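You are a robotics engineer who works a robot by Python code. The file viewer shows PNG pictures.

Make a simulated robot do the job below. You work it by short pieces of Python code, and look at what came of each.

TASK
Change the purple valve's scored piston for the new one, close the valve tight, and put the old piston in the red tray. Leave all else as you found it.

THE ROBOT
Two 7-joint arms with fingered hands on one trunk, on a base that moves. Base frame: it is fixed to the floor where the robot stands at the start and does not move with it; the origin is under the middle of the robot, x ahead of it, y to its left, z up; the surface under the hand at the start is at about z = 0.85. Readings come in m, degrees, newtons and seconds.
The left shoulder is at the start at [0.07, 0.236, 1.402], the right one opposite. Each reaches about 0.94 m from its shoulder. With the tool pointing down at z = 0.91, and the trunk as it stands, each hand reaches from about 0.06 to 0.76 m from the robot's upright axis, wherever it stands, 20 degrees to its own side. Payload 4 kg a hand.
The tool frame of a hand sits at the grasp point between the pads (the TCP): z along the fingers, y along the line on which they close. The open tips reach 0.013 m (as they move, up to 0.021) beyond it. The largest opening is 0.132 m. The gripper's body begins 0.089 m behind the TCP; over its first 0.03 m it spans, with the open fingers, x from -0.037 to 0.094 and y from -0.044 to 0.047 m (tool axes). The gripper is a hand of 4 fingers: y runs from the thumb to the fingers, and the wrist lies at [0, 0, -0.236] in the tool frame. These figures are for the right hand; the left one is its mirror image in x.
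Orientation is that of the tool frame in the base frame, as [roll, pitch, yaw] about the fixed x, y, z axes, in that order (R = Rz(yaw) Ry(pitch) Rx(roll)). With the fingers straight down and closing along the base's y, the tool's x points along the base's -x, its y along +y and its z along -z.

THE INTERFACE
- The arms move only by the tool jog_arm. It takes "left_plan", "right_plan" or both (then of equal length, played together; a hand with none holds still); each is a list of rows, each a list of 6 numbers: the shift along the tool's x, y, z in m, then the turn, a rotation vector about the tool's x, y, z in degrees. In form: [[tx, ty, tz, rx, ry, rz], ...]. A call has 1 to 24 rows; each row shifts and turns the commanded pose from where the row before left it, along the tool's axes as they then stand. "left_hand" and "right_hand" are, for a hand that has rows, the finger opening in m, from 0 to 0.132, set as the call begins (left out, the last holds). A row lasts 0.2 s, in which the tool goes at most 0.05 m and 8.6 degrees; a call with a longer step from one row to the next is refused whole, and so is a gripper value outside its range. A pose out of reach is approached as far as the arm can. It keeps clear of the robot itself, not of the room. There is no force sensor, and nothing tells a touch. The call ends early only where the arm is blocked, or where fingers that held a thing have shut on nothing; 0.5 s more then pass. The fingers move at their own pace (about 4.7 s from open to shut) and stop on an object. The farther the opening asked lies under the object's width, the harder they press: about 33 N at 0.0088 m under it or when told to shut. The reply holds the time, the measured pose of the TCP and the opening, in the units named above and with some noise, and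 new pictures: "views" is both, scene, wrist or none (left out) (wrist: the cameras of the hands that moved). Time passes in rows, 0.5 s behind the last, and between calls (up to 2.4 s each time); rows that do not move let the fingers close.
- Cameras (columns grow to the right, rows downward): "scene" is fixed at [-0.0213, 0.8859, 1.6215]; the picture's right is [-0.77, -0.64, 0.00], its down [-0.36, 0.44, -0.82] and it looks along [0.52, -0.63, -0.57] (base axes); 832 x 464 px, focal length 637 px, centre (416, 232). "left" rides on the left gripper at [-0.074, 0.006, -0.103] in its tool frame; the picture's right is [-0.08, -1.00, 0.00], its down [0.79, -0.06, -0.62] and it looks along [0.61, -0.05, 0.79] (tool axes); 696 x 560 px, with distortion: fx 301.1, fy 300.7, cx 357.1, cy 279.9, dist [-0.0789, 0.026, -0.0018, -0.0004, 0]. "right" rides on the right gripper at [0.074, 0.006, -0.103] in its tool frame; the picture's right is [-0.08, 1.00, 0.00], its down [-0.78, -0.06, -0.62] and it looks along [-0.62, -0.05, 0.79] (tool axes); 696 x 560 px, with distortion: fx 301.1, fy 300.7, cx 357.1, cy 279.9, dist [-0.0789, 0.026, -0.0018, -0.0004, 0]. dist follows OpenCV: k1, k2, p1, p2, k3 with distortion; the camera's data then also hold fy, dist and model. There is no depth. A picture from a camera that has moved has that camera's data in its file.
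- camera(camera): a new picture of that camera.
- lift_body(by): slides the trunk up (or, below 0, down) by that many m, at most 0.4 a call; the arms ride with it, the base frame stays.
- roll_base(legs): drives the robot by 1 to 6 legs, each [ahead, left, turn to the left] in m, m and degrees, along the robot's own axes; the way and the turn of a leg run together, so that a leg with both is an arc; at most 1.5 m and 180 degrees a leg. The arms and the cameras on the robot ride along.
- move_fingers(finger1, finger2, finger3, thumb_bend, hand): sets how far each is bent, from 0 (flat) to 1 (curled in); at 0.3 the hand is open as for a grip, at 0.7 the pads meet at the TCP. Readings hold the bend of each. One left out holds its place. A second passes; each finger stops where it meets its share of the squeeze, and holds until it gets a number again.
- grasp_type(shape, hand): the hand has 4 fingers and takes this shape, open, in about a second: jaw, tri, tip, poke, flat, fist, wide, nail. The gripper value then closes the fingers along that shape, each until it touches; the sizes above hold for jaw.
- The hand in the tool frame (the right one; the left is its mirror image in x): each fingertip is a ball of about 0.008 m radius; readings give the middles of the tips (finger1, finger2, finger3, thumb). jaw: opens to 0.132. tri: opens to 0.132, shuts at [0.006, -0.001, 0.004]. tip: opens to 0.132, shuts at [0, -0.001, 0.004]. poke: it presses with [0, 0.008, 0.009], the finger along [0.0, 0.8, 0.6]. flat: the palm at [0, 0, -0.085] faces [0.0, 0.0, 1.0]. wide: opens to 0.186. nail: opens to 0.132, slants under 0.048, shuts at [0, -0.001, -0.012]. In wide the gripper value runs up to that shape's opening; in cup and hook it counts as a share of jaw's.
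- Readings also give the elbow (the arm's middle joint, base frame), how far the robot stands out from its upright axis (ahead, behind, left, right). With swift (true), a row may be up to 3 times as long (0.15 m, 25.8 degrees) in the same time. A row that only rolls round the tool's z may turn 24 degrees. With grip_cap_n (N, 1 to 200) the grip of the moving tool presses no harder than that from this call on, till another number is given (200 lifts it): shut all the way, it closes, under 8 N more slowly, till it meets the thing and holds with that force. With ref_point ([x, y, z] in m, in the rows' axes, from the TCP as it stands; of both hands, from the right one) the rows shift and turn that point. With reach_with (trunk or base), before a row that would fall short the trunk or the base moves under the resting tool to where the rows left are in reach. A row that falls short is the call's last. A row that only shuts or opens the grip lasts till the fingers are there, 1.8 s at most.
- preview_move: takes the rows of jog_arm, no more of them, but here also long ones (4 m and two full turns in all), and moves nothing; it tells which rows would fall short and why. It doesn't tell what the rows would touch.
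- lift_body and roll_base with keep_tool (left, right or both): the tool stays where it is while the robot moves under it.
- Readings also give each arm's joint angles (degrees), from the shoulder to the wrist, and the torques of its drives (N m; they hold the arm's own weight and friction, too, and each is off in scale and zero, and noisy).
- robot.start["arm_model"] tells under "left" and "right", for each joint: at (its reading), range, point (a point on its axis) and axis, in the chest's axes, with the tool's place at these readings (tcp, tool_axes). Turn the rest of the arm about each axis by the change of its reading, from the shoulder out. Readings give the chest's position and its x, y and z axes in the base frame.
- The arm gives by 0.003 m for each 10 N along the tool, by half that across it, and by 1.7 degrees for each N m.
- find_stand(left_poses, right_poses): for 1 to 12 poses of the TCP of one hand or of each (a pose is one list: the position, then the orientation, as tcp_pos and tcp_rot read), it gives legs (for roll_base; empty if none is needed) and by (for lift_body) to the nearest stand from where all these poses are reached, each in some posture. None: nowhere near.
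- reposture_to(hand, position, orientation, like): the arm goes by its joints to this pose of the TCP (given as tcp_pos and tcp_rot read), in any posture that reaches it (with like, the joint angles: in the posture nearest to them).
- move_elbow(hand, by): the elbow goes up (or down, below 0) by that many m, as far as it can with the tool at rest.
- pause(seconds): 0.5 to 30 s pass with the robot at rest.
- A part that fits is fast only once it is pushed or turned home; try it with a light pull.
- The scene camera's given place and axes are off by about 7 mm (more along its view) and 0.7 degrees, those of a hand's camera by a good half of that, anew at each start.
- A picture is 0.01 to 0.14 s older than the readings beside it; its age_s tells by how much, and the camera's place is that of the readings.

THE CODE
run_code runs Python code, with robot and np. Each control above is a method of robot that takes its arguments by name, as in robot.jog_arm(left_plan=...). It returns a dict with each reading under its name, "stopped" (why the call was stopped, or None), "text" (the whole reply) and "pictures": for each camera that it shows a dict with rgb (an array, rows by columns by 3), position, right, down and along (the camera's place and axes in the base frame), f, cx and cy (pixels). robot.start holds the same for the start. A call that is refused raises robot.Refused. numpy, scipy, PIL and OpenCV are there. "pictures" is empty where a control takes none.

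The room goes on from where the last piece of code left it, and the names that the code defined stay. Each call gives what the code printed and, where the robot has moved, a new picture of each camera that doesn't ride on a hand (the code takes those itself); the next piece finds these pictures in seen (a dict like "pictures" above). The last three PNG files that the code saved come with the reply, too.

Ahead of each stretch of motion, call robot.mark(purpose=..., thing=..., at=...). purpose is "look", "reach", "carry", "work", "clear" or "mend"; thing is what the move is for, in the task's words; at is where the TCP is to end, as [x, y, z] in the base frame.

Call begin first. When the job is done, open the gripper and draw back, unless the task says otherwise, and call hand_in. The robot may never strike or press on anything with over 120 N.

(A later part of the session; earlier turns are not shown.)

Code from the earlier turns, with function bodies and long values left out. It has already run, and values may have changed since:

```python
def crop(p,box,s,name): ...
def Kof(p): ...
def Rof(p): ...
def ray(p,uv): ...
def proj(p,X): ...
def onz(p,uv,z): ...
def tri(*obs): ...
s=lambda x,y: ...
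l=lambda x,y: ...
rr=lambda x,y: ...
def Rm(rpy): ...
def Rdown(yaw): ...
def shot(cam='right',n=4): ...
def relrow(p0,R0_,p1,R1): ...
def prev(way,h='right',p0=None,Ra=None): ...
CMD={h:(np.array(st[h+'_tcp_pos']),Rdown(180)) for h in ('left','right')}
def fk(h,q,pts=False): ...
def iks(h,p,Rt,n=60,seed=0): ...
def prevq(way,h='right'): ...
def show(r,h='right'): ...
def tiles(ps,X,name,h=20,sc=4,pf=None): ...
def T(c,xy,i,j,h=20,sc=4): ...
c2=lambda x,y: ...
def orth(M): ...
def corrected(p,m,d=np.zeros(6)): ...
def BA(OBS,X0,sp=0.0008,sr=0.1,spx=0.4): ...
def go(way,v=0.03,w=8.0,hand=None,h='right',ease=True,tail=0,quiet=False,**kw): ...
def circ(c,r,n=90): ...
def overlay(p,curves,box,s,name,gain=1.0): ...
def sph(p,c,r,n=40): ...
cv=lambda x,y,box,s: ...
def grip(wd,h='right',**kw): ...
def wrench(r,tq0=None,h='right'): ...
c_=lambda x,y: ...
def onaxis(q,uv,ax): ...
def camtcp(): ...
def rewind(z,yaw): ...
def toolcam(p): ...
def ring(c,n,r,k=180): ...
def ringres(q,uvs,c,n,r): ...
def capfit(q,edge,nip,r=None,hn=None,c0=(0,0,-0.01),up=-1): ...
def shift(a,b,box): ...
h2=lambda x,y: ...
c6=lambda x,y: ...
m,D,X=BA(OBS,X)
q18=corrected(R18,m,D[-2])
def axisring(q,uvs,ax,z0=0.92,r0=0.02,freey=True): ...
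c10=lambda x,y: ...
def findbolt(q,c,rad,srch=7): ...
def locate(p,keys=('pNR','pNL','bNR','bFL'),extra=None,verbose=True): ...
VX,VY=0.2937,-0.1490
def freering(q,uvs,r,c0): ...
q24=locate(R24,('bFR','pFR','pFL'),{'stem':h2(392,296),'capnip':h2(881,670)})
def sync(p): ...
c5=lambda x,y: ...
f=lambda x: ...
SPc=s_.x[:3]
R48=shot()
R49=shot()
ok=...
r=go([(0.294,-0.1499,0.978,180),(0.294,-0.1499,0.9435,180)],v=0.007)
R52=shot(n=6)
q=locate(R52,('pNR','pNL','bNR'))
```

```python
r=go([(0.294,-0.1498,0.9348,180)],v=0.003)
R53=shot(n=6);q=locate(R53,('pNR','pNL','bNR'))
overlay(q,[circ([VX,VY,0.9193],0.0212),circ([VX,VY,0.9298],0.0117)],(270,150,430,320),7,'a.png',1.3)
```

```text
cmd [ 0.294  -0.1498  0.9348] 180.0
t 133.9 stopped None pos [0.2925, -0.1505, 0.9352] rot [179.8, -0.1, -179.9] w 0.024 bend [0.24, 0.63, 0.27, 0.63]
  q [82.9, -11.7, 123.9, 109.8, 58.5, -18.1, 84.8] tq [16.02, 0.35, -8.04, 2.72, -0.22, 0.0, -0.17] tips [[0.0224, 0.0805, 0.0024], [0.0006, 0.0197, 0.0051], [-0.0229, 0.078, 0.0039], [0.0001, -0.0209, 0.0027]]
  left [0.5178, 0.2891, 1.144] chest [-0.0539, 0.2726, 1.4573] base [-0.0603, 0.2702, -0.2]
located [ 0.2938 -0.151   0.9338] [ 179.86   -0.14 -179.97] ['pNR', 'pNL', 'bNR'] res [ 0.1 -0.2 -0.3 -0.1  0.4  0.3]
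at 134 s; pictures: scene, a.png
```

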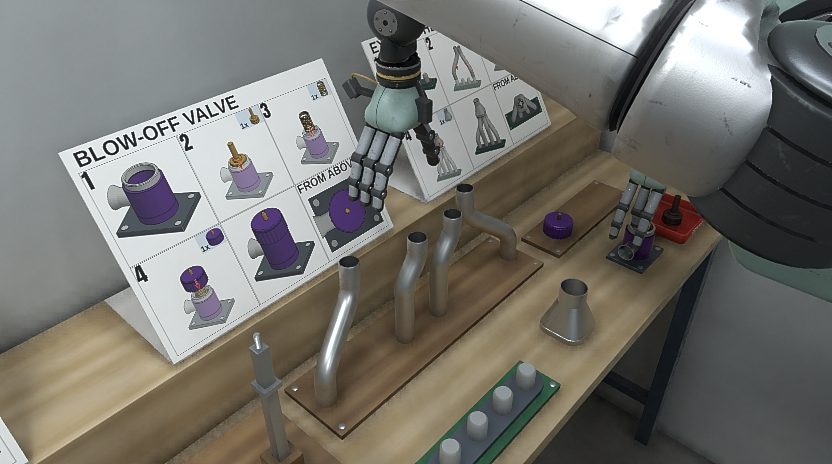

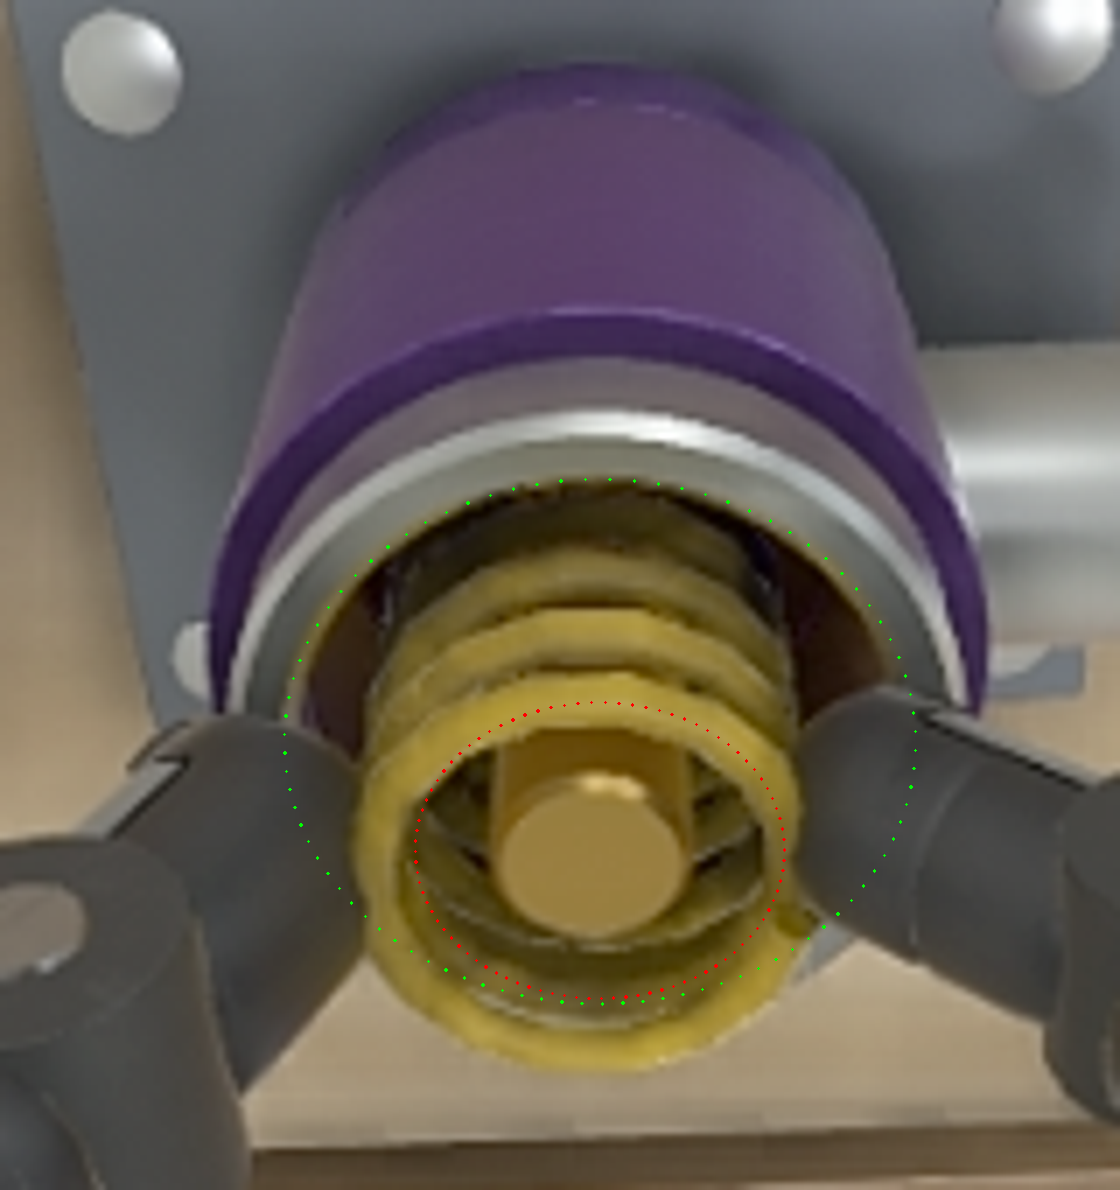

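```python
robot.mark(purpose='clear',thing="valve spring",at=[VX,VY,0.965])
r=go([(0.2935,-0.1491,0.9356,180)],hand=0.044,tail=4)
R54=shot(n=6);q=locate(R54,('pNR','pNL','bNR'))
overlay(q,[circ([VX,VY,0.9193],0.0212),circ([VX,VY,0.9298],0.0117)],(270,150,430,320),7,'a.png',1.3)
if r['right_width']>0.036:
    r=go([(0.2935,-0.1491,0.967,180)],v=0.011)
    R55=shot(n=6);q55=q=locate(R55,('pNR','pNL','bNR','bFL'))
    overlay(q,[circ([VX,VY,0.9193],0.0212),circ([VX,VY,0.9298],0.0117),circ([VX,VY,0.9293],0.0064)],(260,100,440,300),6,'b.png',1.5)
```

```text
cmd [ 0.2935 -0.1491  0.9356] 180.0
t 135.3 stopped None pos [0.2932, -0.1501, 0.9349] rot [179.8, -0.2, -179.9] w 0.048 bend [0.05, 0.55, 0.07, 0.56]
  q [82.9, -11.9, 123.9, 110.1, 58.5, -18.1, 84.7] tq [17.16, -0.26, -8.44, 2.42, -0.07, -0.15, -0.17] tips [[0.0223, 0.0988, -0.0082], [-0.0003, 0.0333, 0.0048], [-0.0234, 0.0971, -0.0077], [0.0013, -0.0317, 0.003]]
  left [0.5179, 0.289, 1.1439] chest [-0.0539, 0.2725, 1.4572] base [-0.0603, 0.2702, -0.2]
located [ 0.2926 -0.1489  0.9347] [ 179.9    -0.11 -179.42] ['pNR', 'pNL', 'bNR'] res [-0.7 -1.5 -1.  -0.5  2.8  2.9]
cmd [ 0.2935 -0.1491  0.967 ] 180.0
t 136.5 stopped None pos [0.2922, -0.1494, 0.9666] rot [179.9, -0.2, 180.0] w 0.0451 bend [0.01, 0.56, 0.01, 0.56]
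  q [86.3, -12.8, 121.6, 114.3, 61.3, -16.2, 81.5] tq [17.11, 0.24, -8.69, 1.84, 0.0, -0.07, -0.27] tips [[0.0226, 0.1031, -0.0118], [0.0003, 0.0304, 0.005], [-0.023, 0.1037, -0.012], [0.0013, -0.0317, 0.003]]
  left [0.5178, 0.2891, 1.1439] chest [-0.0539, 0.2725, 1.4572] base [-0.0603, 0.2702, -0.2]
located [ 0.292  -0.1499  0.966 ] [ 179.83   -0.17 -179.93] ['pNR', 'pNL', 'bNR', 'bFL'] res [ 0.1 -0.  -0.  -0.4  0.4  0.4 -0.6  0.3]
at 137 s; pictures: scene, a.png, b.png
```

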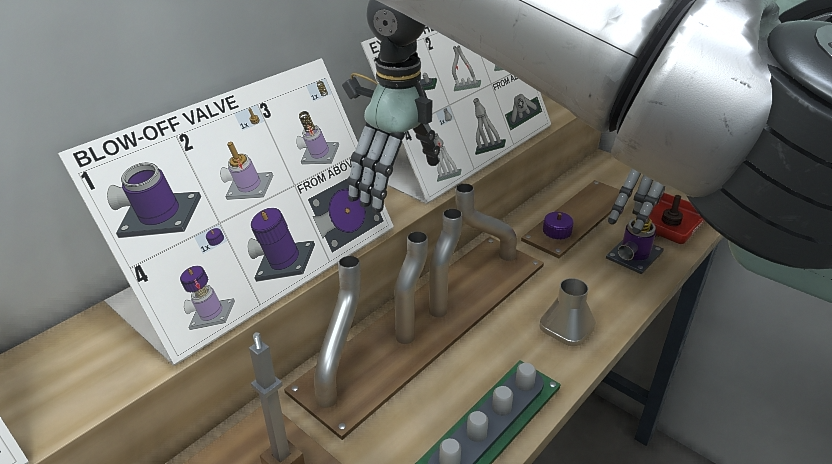

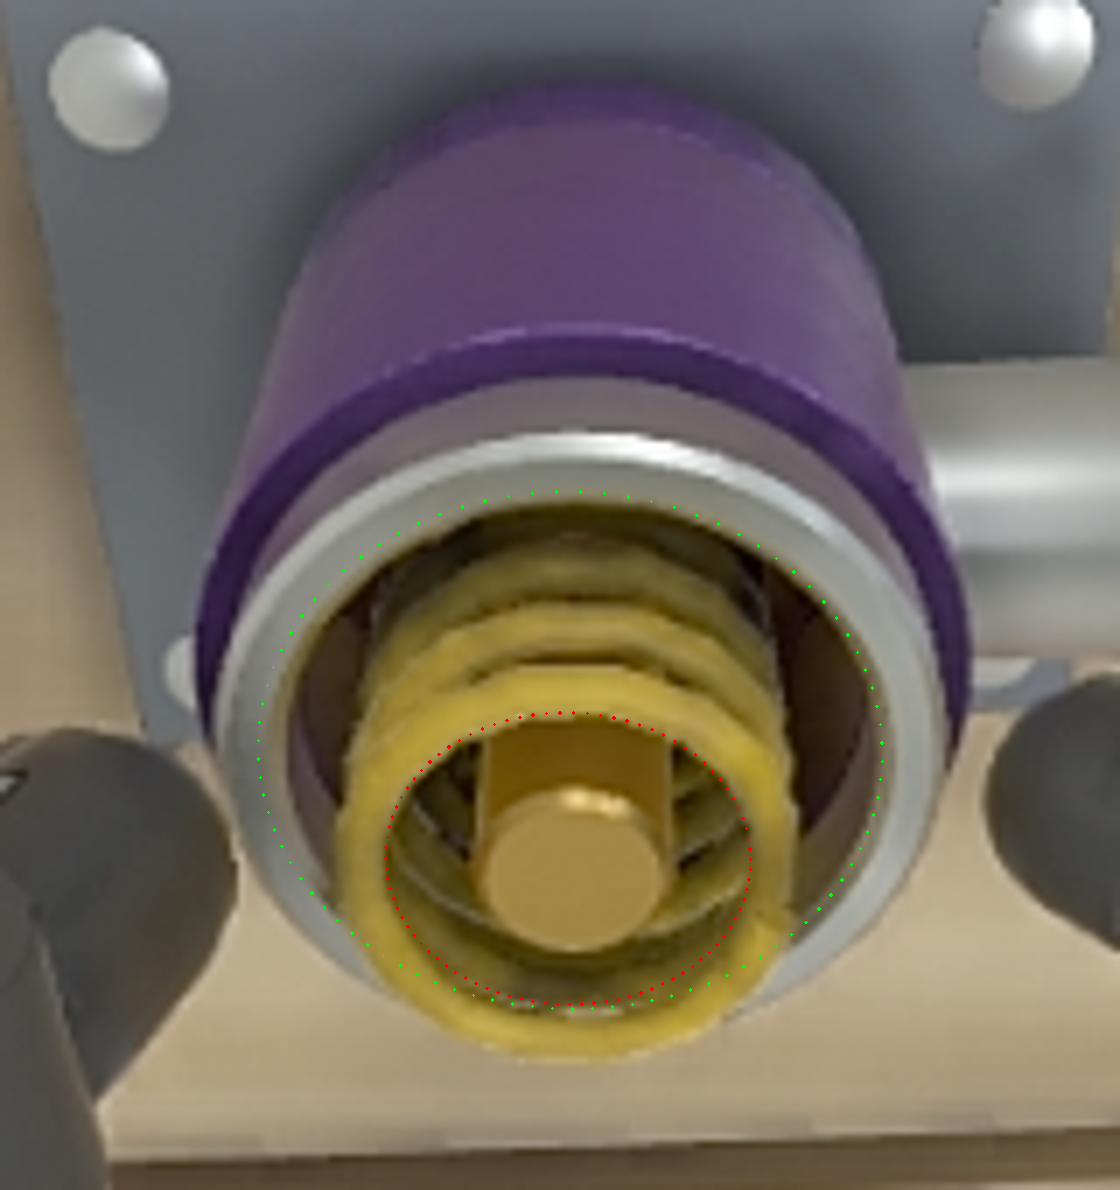

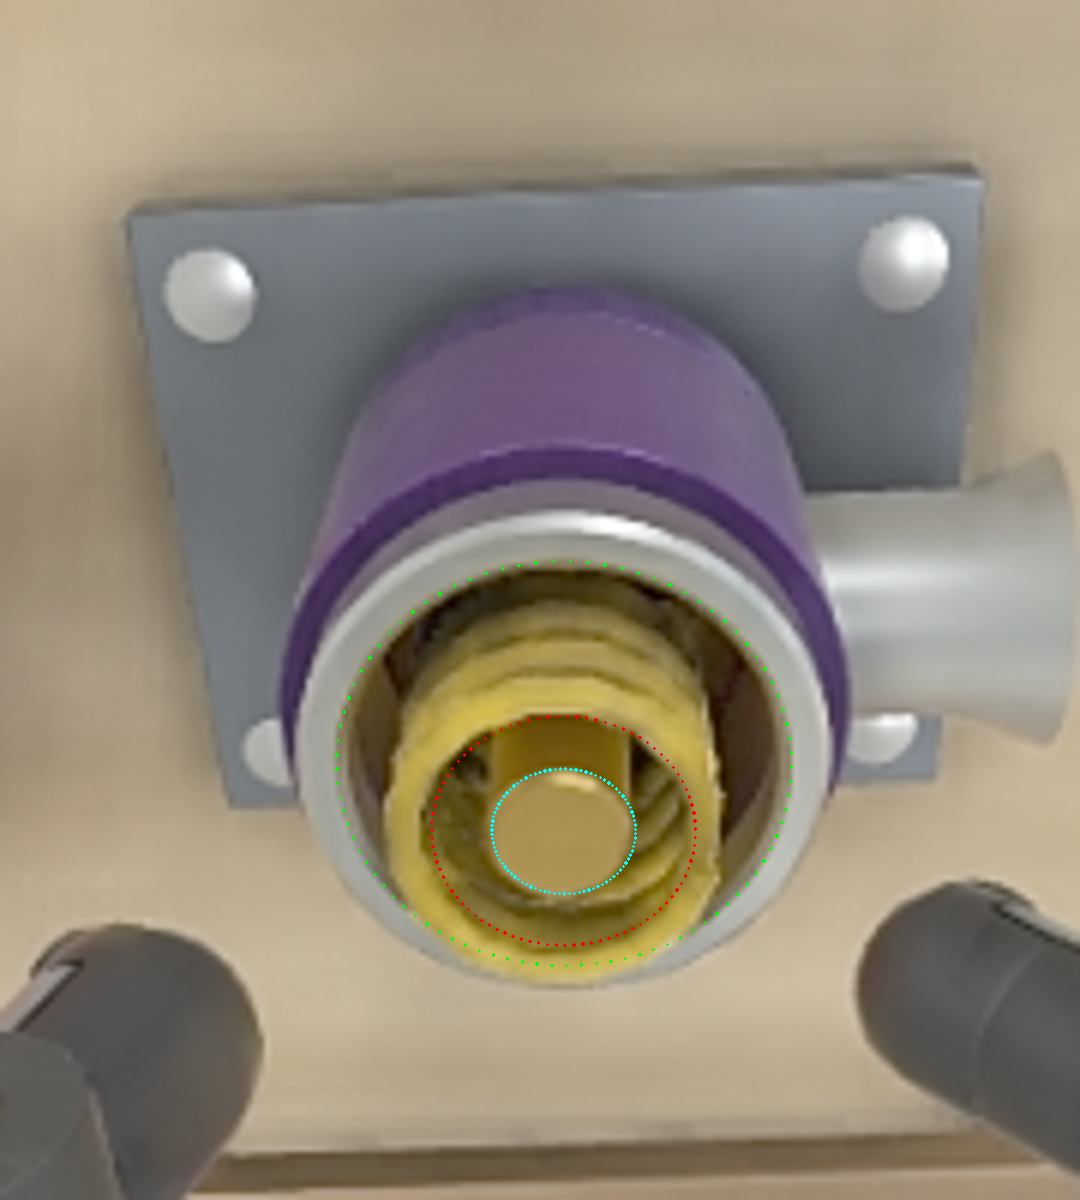

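```python
print('shelf foot',onz(q18,h2(700,657),0.85),onz(q18,h2(600,659),0.85))
CN=X['capnip']
robot.mark(purpose='reach',thing="purple valve's cap",at=[float(CN[0]),float(CN[1]),0.8755])
print(prevq([([CN[0],CN[1],0.925],Rdown(265)),([CN[0],CN[1],0.877],Rdown(265))]))
r=robot.grasp_type(shape='jaw',hand='right');show(r)
r=go([(0.34,-0.138,0.972,207),(0.42,-0.117,0.955,252),(CN[0]+0.0008,CN[1],0.927,265)],v=0.02,hand=0.078)
R56=shot();q56=q=locate(R56,('bNL','bFL','pFR','pFL'))
overlay(q,[np.array(list(X.values())),circ([CN[0],CN[1],CN[2]-0.0135],0.0272)],(0,0,696,560),2,'a.png',1.3)
```

```text
shelf foot [ 0.5632 -0.136   0.85  ] [ 0.5613 -0.1889  0.85  ]
every row is in reach
t 137.4 stopped None pos [0.2919, -0.1487, 0.9664] rot [179.9, -0.2, -179.9] w 0.1321 bend [0.29, 0.31, 0.29, 0.31]
  q [86.3, -12.9, 121.7, 114.4, 61.3, -16.2, 81.5] tq [17.36, -0.63, -8.61, 2.0, -0.13, -0.07, -0.11] tips [[0.0234, 0.0747, 0.0052], [0.0002, 0.0721, 0.0054], [-0.0233, 0.0752, 0.0052], [-0.0002, -0.0712, 0.0046]]
  left [0.5178, 0.2889, 1.1439] chest [-0.0539, 0.2724, 1.4572] base [-0.0603, 0.2702, -0.2]
cmd [ 0.4461 -0.1096  0.927 ] 265.0
t 140.3 stopped None pos [0.446, -0.1079, 0.925] rot [179.9, 0.2, -95.1] w 0.0781 bend [0.47, 0.47, 0.46, 0.47]
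  q [77.6, -17.9, 112.1, 83.3, 63.1, -9.0, 29.6] tq [21.1, -0.28, -8.52, 1.37, 0.04, -0.14, -0.16] tips [[0.0226, 0.0468, 0.0057], [-0.0002, 0.0472, 0.0046], [-0.0229, 0.0474, 0.0056], [0.0002, -0.0488, 0.0032]]
  left [0.5178, 0.289, 1.1439] chest [-0.0534, 0.2726, 1.4573] base [-0.0603, 0.2702, -0.2]
located [ 0.446  -0.1105  0.9245] [179.79   0.21 -95.35] ['bNL', 'bFL', 'pFR', 'pFL'] res [ 0.2  0.   0.2 -0.2  0.1 -0.2 -0.4  0.3]
at 140 s; pictures: scene, a.png
```

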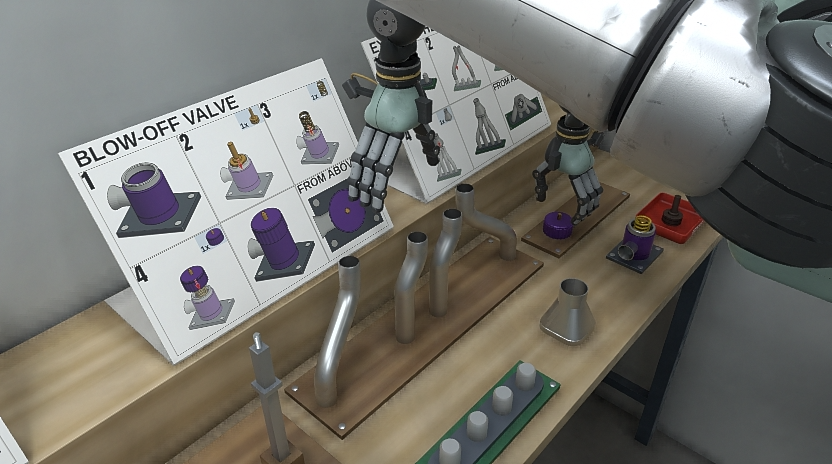

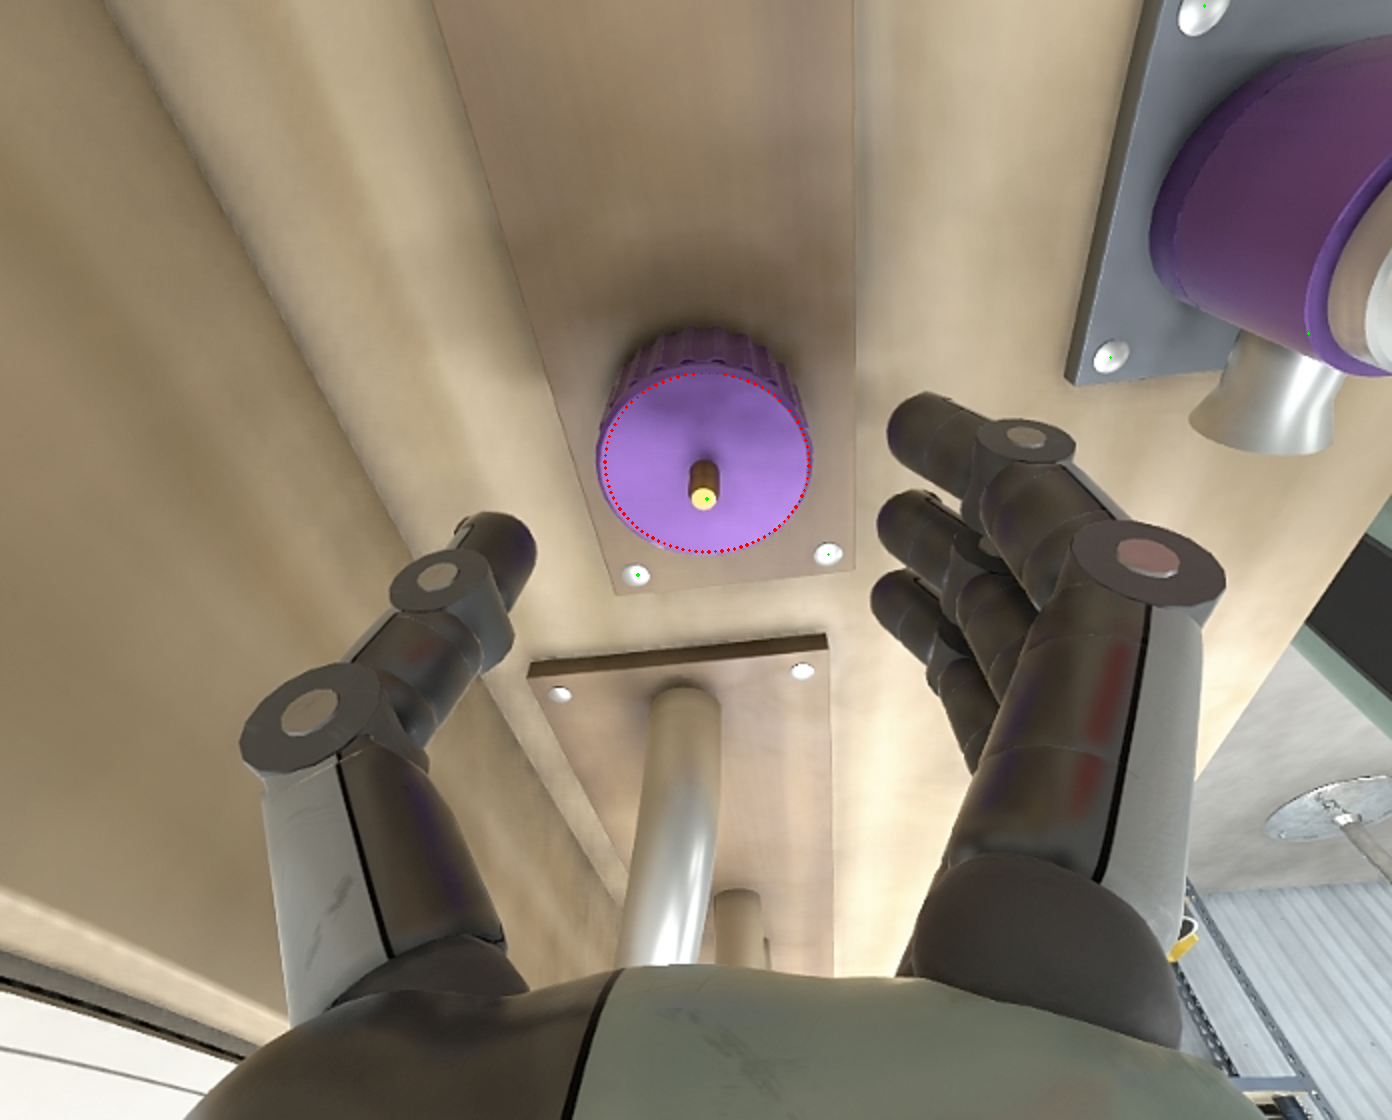

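```python
CN=tri((q56,h2(703.5,498.5)),(q18,h2(744.5,525.5)),(q24,h2(881,670)))[0];print(CN)
r=go([(CN[0]+0.0006,CN[1]+0.0005,0.878,265)],v=0.011,hand=0.07)
R57=shot();q=locate(R57,('bNL','bFL','pFL'));print(q['Rt'].T@(CN-q['tcp']))
overlay(q,[np.array(list(X.values())),circ([CN[0],CN[1],CN[2]-0.0135],0.0272),circ(CN,0.003)],(120,60,600,460),2.5,'a.png',1.3)
```

```text
[ 0.446  -0.1096  0.8996]
cmd [ 0.4466 -0.1091  0.878 ] 265.0
t 141.8 stopped None pos [0.4452, -0.1091, 0.8771] rot [179.9, 0.3, -95.2] w 0.0696 bend [0.49, 0.49, 0.49, 0.49]
  q [72.7, -15.4, 114.2, 76.1, 58.5, -9.8, 33.7] tq [20.37, -0.18, -8.37, 1.56, -0.2, -0.2, -0.12] tips [[0.0229, 0.0427, 0.0058], [-0.0001, 0.0434, 0.0047], [-0.0227, 0.0435, 0.0051], [0.0005, -0.0454, 0.0031]]
  left [0.5178, 0.2891, 1.144] chest [-0.0535, 0.2726, 1.4573] base [-0.0603, 0.2702, -0.2]
located [ 0.4455 -0.1088  0.8758] [179.92   0.33 -95.35] ['bNL', 'bFL', 'pFL'] res [ 0.2  0.3  0.1  0.1 -0.2 -0.3]
[ 0.0005 -0.0005 -0.0239]
at 142 s; pictures: scene, a.png
```

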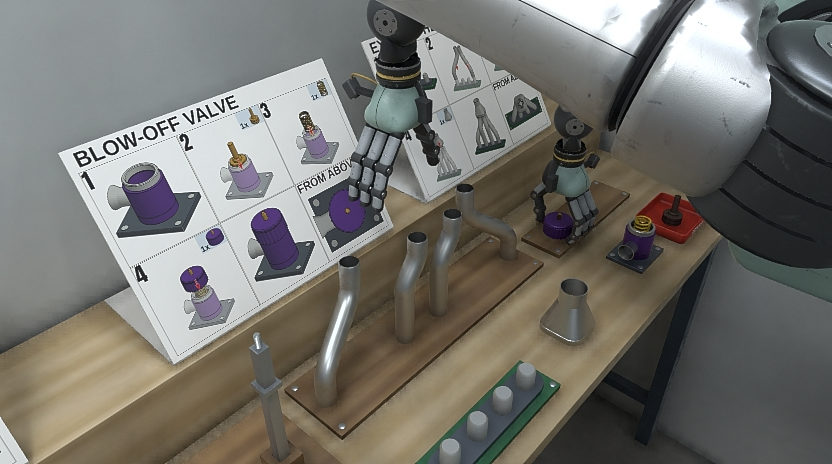

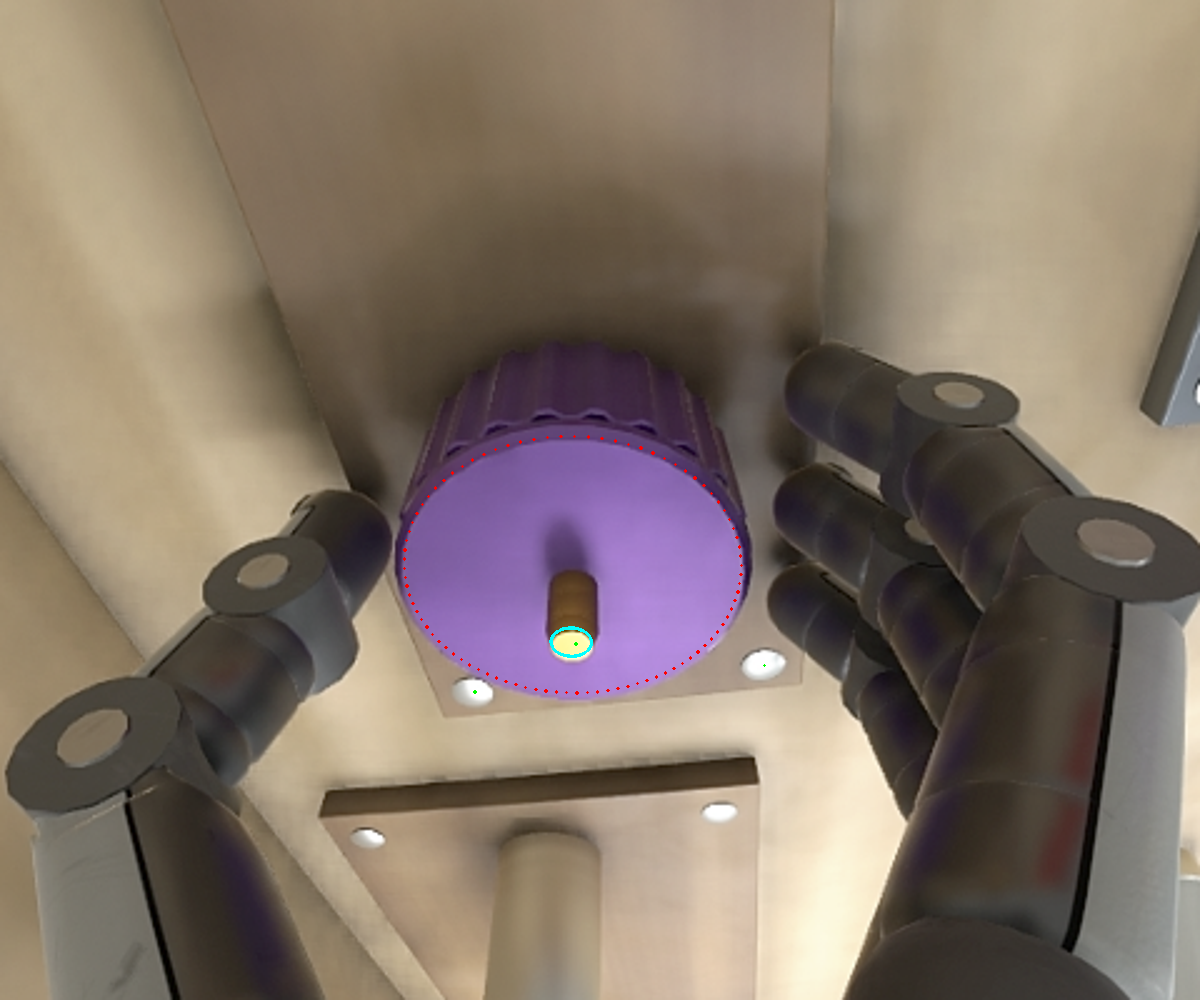

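```python
p=CMD['right'][0]
r=go([(p[0]+0.0007,p[1]-0.0003,p[2],265)],hand=0.0,grip_cap_n=14,tail=6)
R58=shot();q=locate(R58,('bNL','bFL','pFL'))
def capov(p,name,c=(0,0,-0.0105)):
    tq=toolcam(p);c=np.array(c);overlay(tq,[circ(c,0.0275),circ(c-[0,0,0.0135],0.003)],(230,150,480,370),5,name,1.4)
capov(R58,'a.png')
robot.mark(purpose='carry',thing="purple valve's cap",at=[VX,VY,0.932])
p=CMD['right'][0]
r=go([(p[0],p[1],0.90,265)],v=0.008)
R59=shot();capov(R59,'b.png')
```

```text
cmd [ 0.4473 -0.1094  0.878 ] 265.0
t 145.0 stopped None pos [0.4457, -0.1089, 0.8769] rot [179.9, 0.3, -95.2] w 0.0449 bend [0.6, 0.55, 0.6, 0.54]
  q [72.7, -15.4, 114.2, 75.9, 58.4, -9.7, 33.8] tq [20.6, 0.19, -8.91, 1.2, -0.1, -0.15, -0.13] tips [[0.0224, 0.0246, 0.0056], [0.0001, 0.0328, 0.0049], [-0.0227, 0.0251, 0.0052], [-0.0001, -0.036, 0.0041]]
  left [0.5179, 0.2891, 1.1439] chest [-0.0535, 0.2726, 1.4573] base [-0.0603, 0.2702, -0.2]
located [ 0.446  -0.1088  0.8754] [179.91   0.29 -95.38] ['bFL', 'pFL'] res [ 0.2  0.2 -0.1 -0.2]
cmd [ 0.4473 -0.1094  0.9   ] 265.0
t 146.2 stopped None pos [0.447, -0.1078, 0.8983] rot [180.0, 0.3, -95.2] w 0.0449 bend [0.59, 0.55, 0.6, 0.54]
  q [74.9, -16.8, 113.0, 79.4, 60.7, -9.6, 32.2] tq [21.41, 0.17, -9.08, 1.3, -0.15, -0.05, -0.13] tips [[0.0224, 0.0246, 0.0056], [0.0001, 0.0328, 0.0049], [-0.0227, 0.0251, 0.0052], [-0.0001, -0.036, 0.0041]]
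  left [0.5179, 0.2891, 1.1439] chest [-0.0534, 0.2726, 1.4573] base [-0.0603, 0.2702, -0.2]
at 146 s; pictures: scene, a.png, b.png
```

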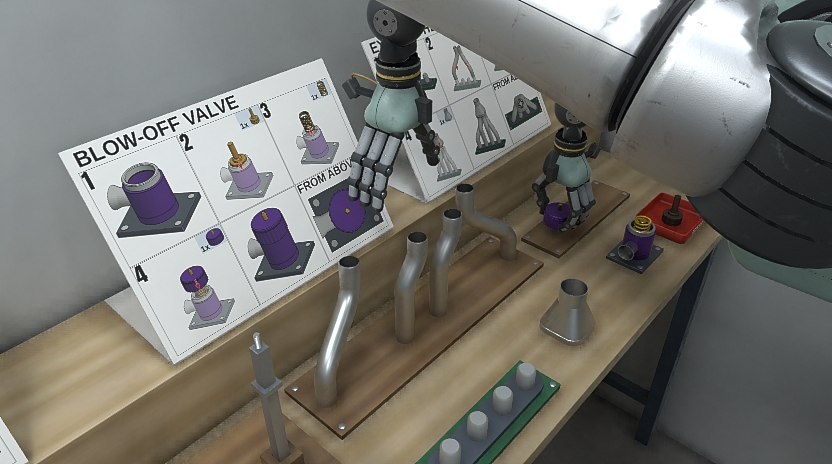

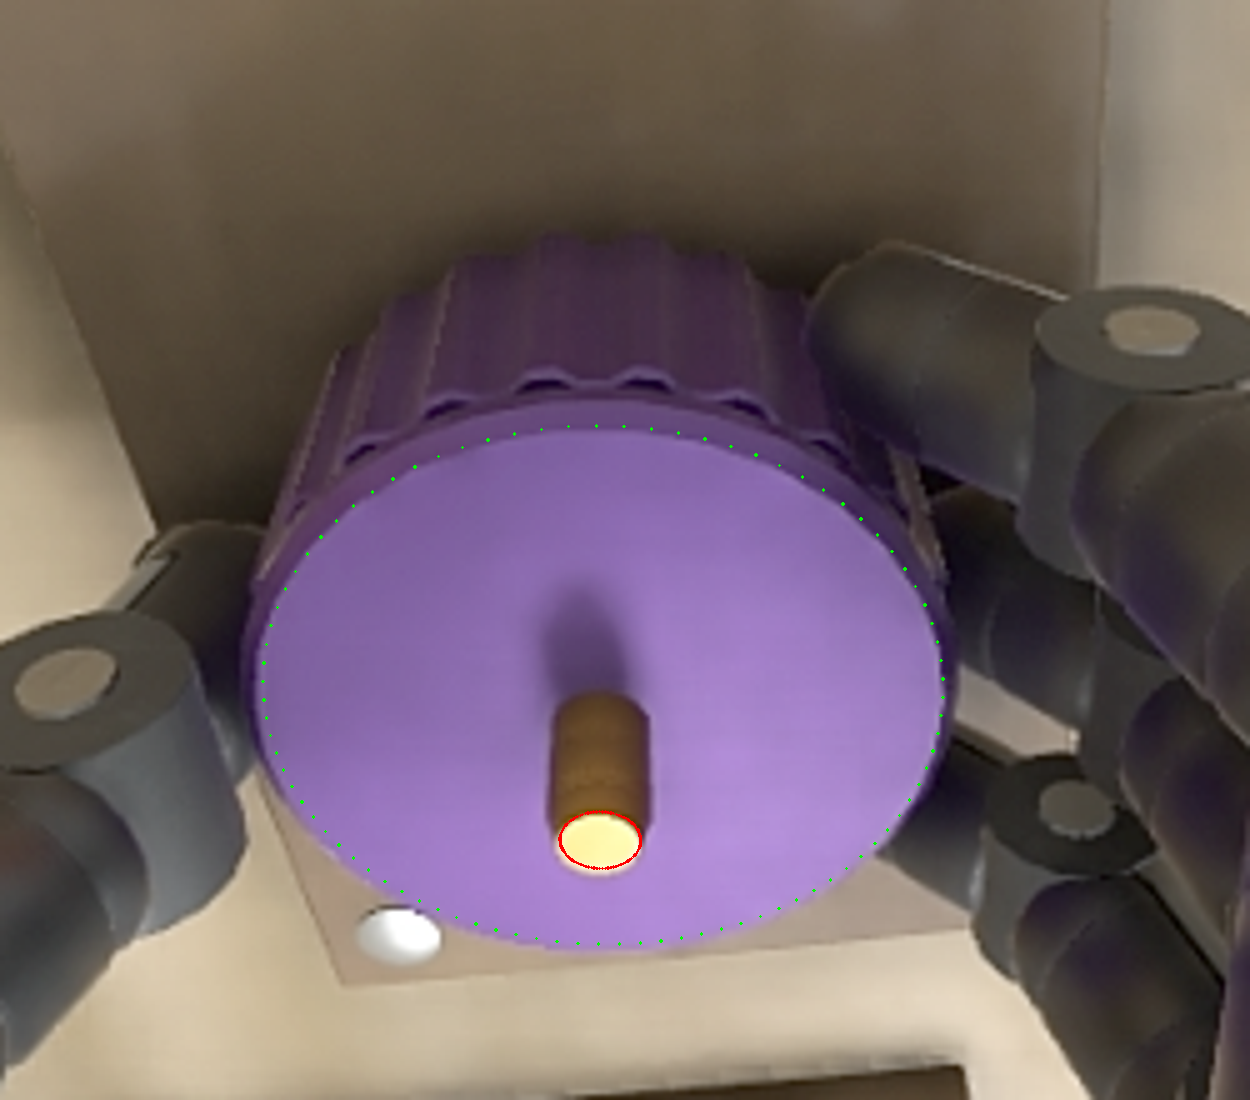

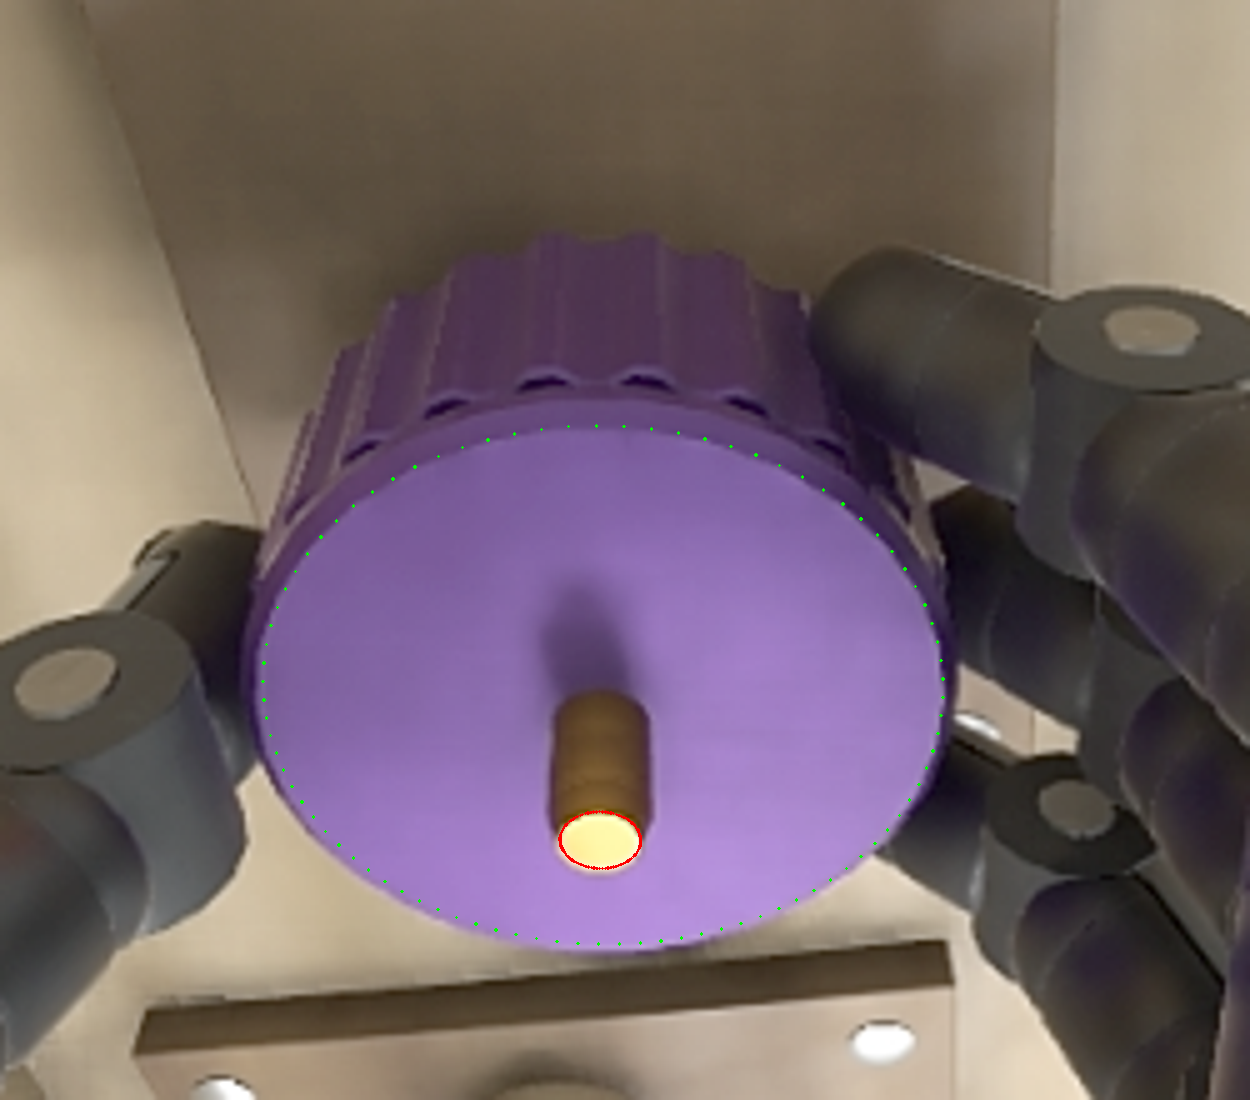

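```python
r=go([(0.435,-0.113,0.935,265),(0.39,-0.125,0.968,265),(0.32,-0.143,0.974,265),(0.2945,-0.1487,0.965,265)],v=0.02)
R60=shot();q=locate(R60,('pNR','pFR','bNL','bFL'));capov(R60,'b.png')
overlay(q,[np.array(list(X.values())),circ([VX,VY,0.9186],0.025),circ([VX,VY,q['tcp'][2]+0.0107],0.0275)],(120,60,600,460),2.5,'a.png',1.3)
```

```text
cmd [ 0.2945 -0.1487  0.965 ] 265.0
t 148.8 stopped None pos [0.2915, -0.1493, 0.9631] rot [180.0, 0.3, -95.2] w 0.0449 bend [0.6, 0.55, 0.6, 0.54]
  q [82.0, -14.8, 117.3, 113.3, 65.9, -18.6, -1.2] tq [18.06, 0.36, -9.36, 2.92, -0.02, -0.09, -0.21] tips [[0.0224, 0.0246, 0.0056], [0.0001, 0.0328, 0.0049], [-0.0227, 0.0251, 0.0052], [-0.0001, -0.036, 0.0041]]
  left [0.5179, 0.2888, 1.144] chest [-0.0537, 0.2717, 1.4576] base [-0.0603, 0.2702, -0.2]
located [ 0.2926 -0.1494  0.963 ] [179.97   0.38 -95.41] ['pNR', 'pFR', 'bNL', 'bFL'] res [ 0.1 -0.1  0.1  0.2 -0.3  0.2 -0.2 -0.4]
at 149 s; pictures: scene, b.png, a.png
```

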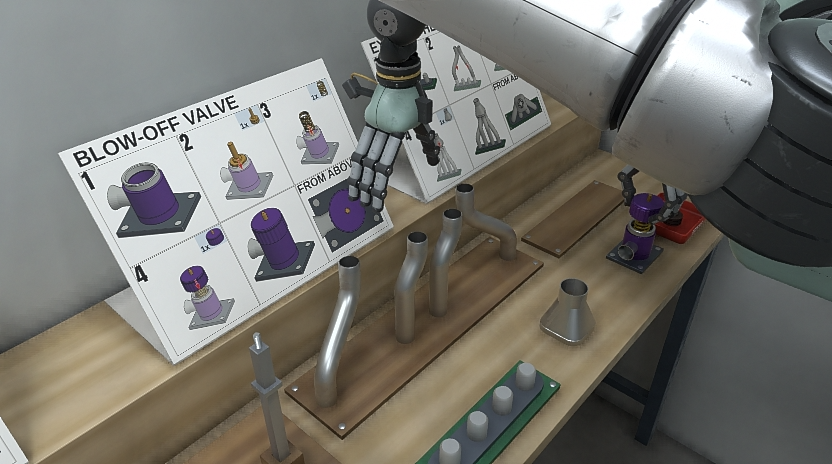

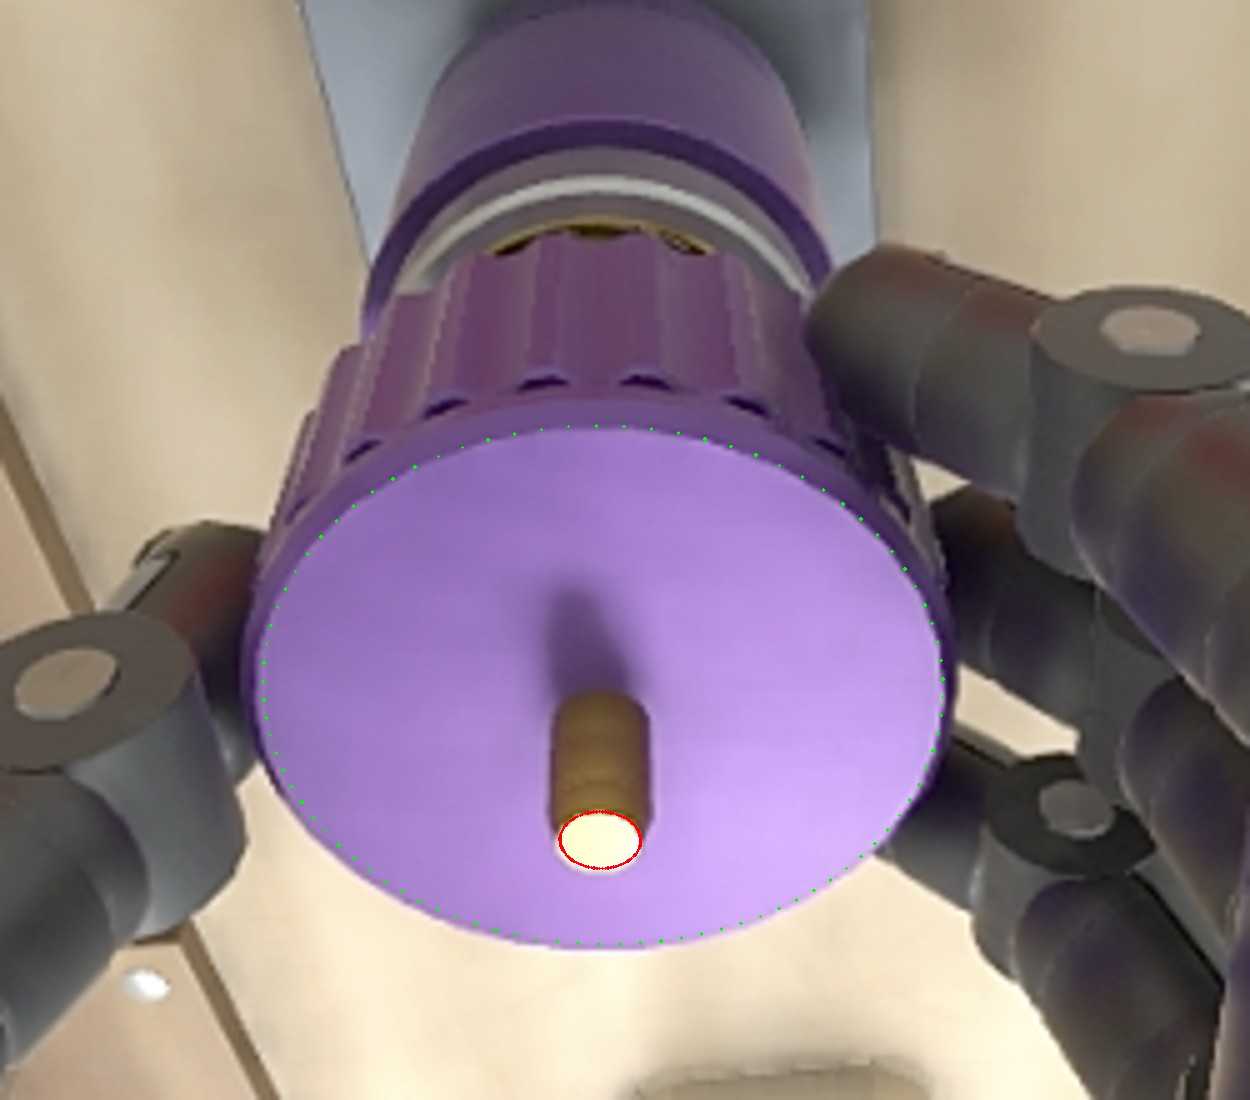

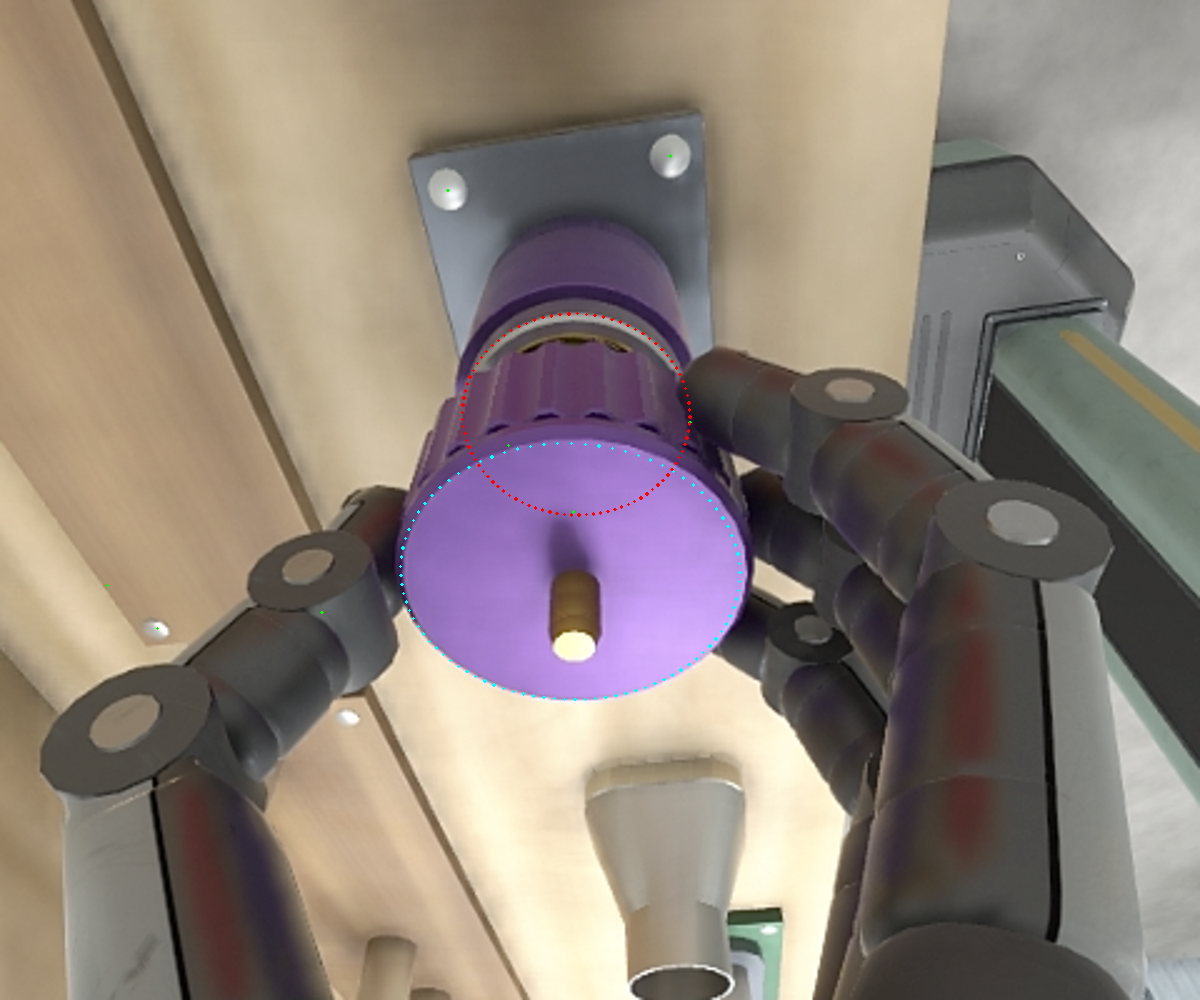

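```python
r=go([(0.2948,-0.1484,0.942,265)],v=0.005)
R61=shot();q=locate(R61,('pNR','pFR','bNL','bFL'));capov(R61,'b.png')
S3=shot('scene',8);crop(S3,(610,180,680,270),12,'c.png')
```

```text
cmd [ 0.2948 -0.1484  0.942 ] 265.0
t 150.3 stopped None pos [0.2955, -0.1481, 0.9409] rot [180.0, 0.3, -95.2] w 0.0449 bend [0.6, 0.55, 0.6, 0.54]
  q [79.5, -14.6, 118.8, 110.0, 63.7, -20.1, 1.9] tq [17.14, -0.43, -8.52, 3.13, -0.11, -0.21, -0.14] tips [[0.0224, 0.0246, 0.0056], [0.0001, 0.0328, 0.0049], [-0.0227, 0.0251, 0.0052], [-0.0001, -0.036, 0.0041]]
  left [0.5179, 0.2889, 1.1439] chest [-0.0536, 0.2719, 1.4576] base [-0.0603, 0.2702, -0.2]
located [ 0.2942 -0.1476  0.94  ] [179.92   0.45 -95.15] ['pNR', 'pFR', 'bFL'] res [-0.6 -0.4 -0.3 -0.5  1.5  1.5]
at 150 s; pictures: scene, b.png, c.png
```

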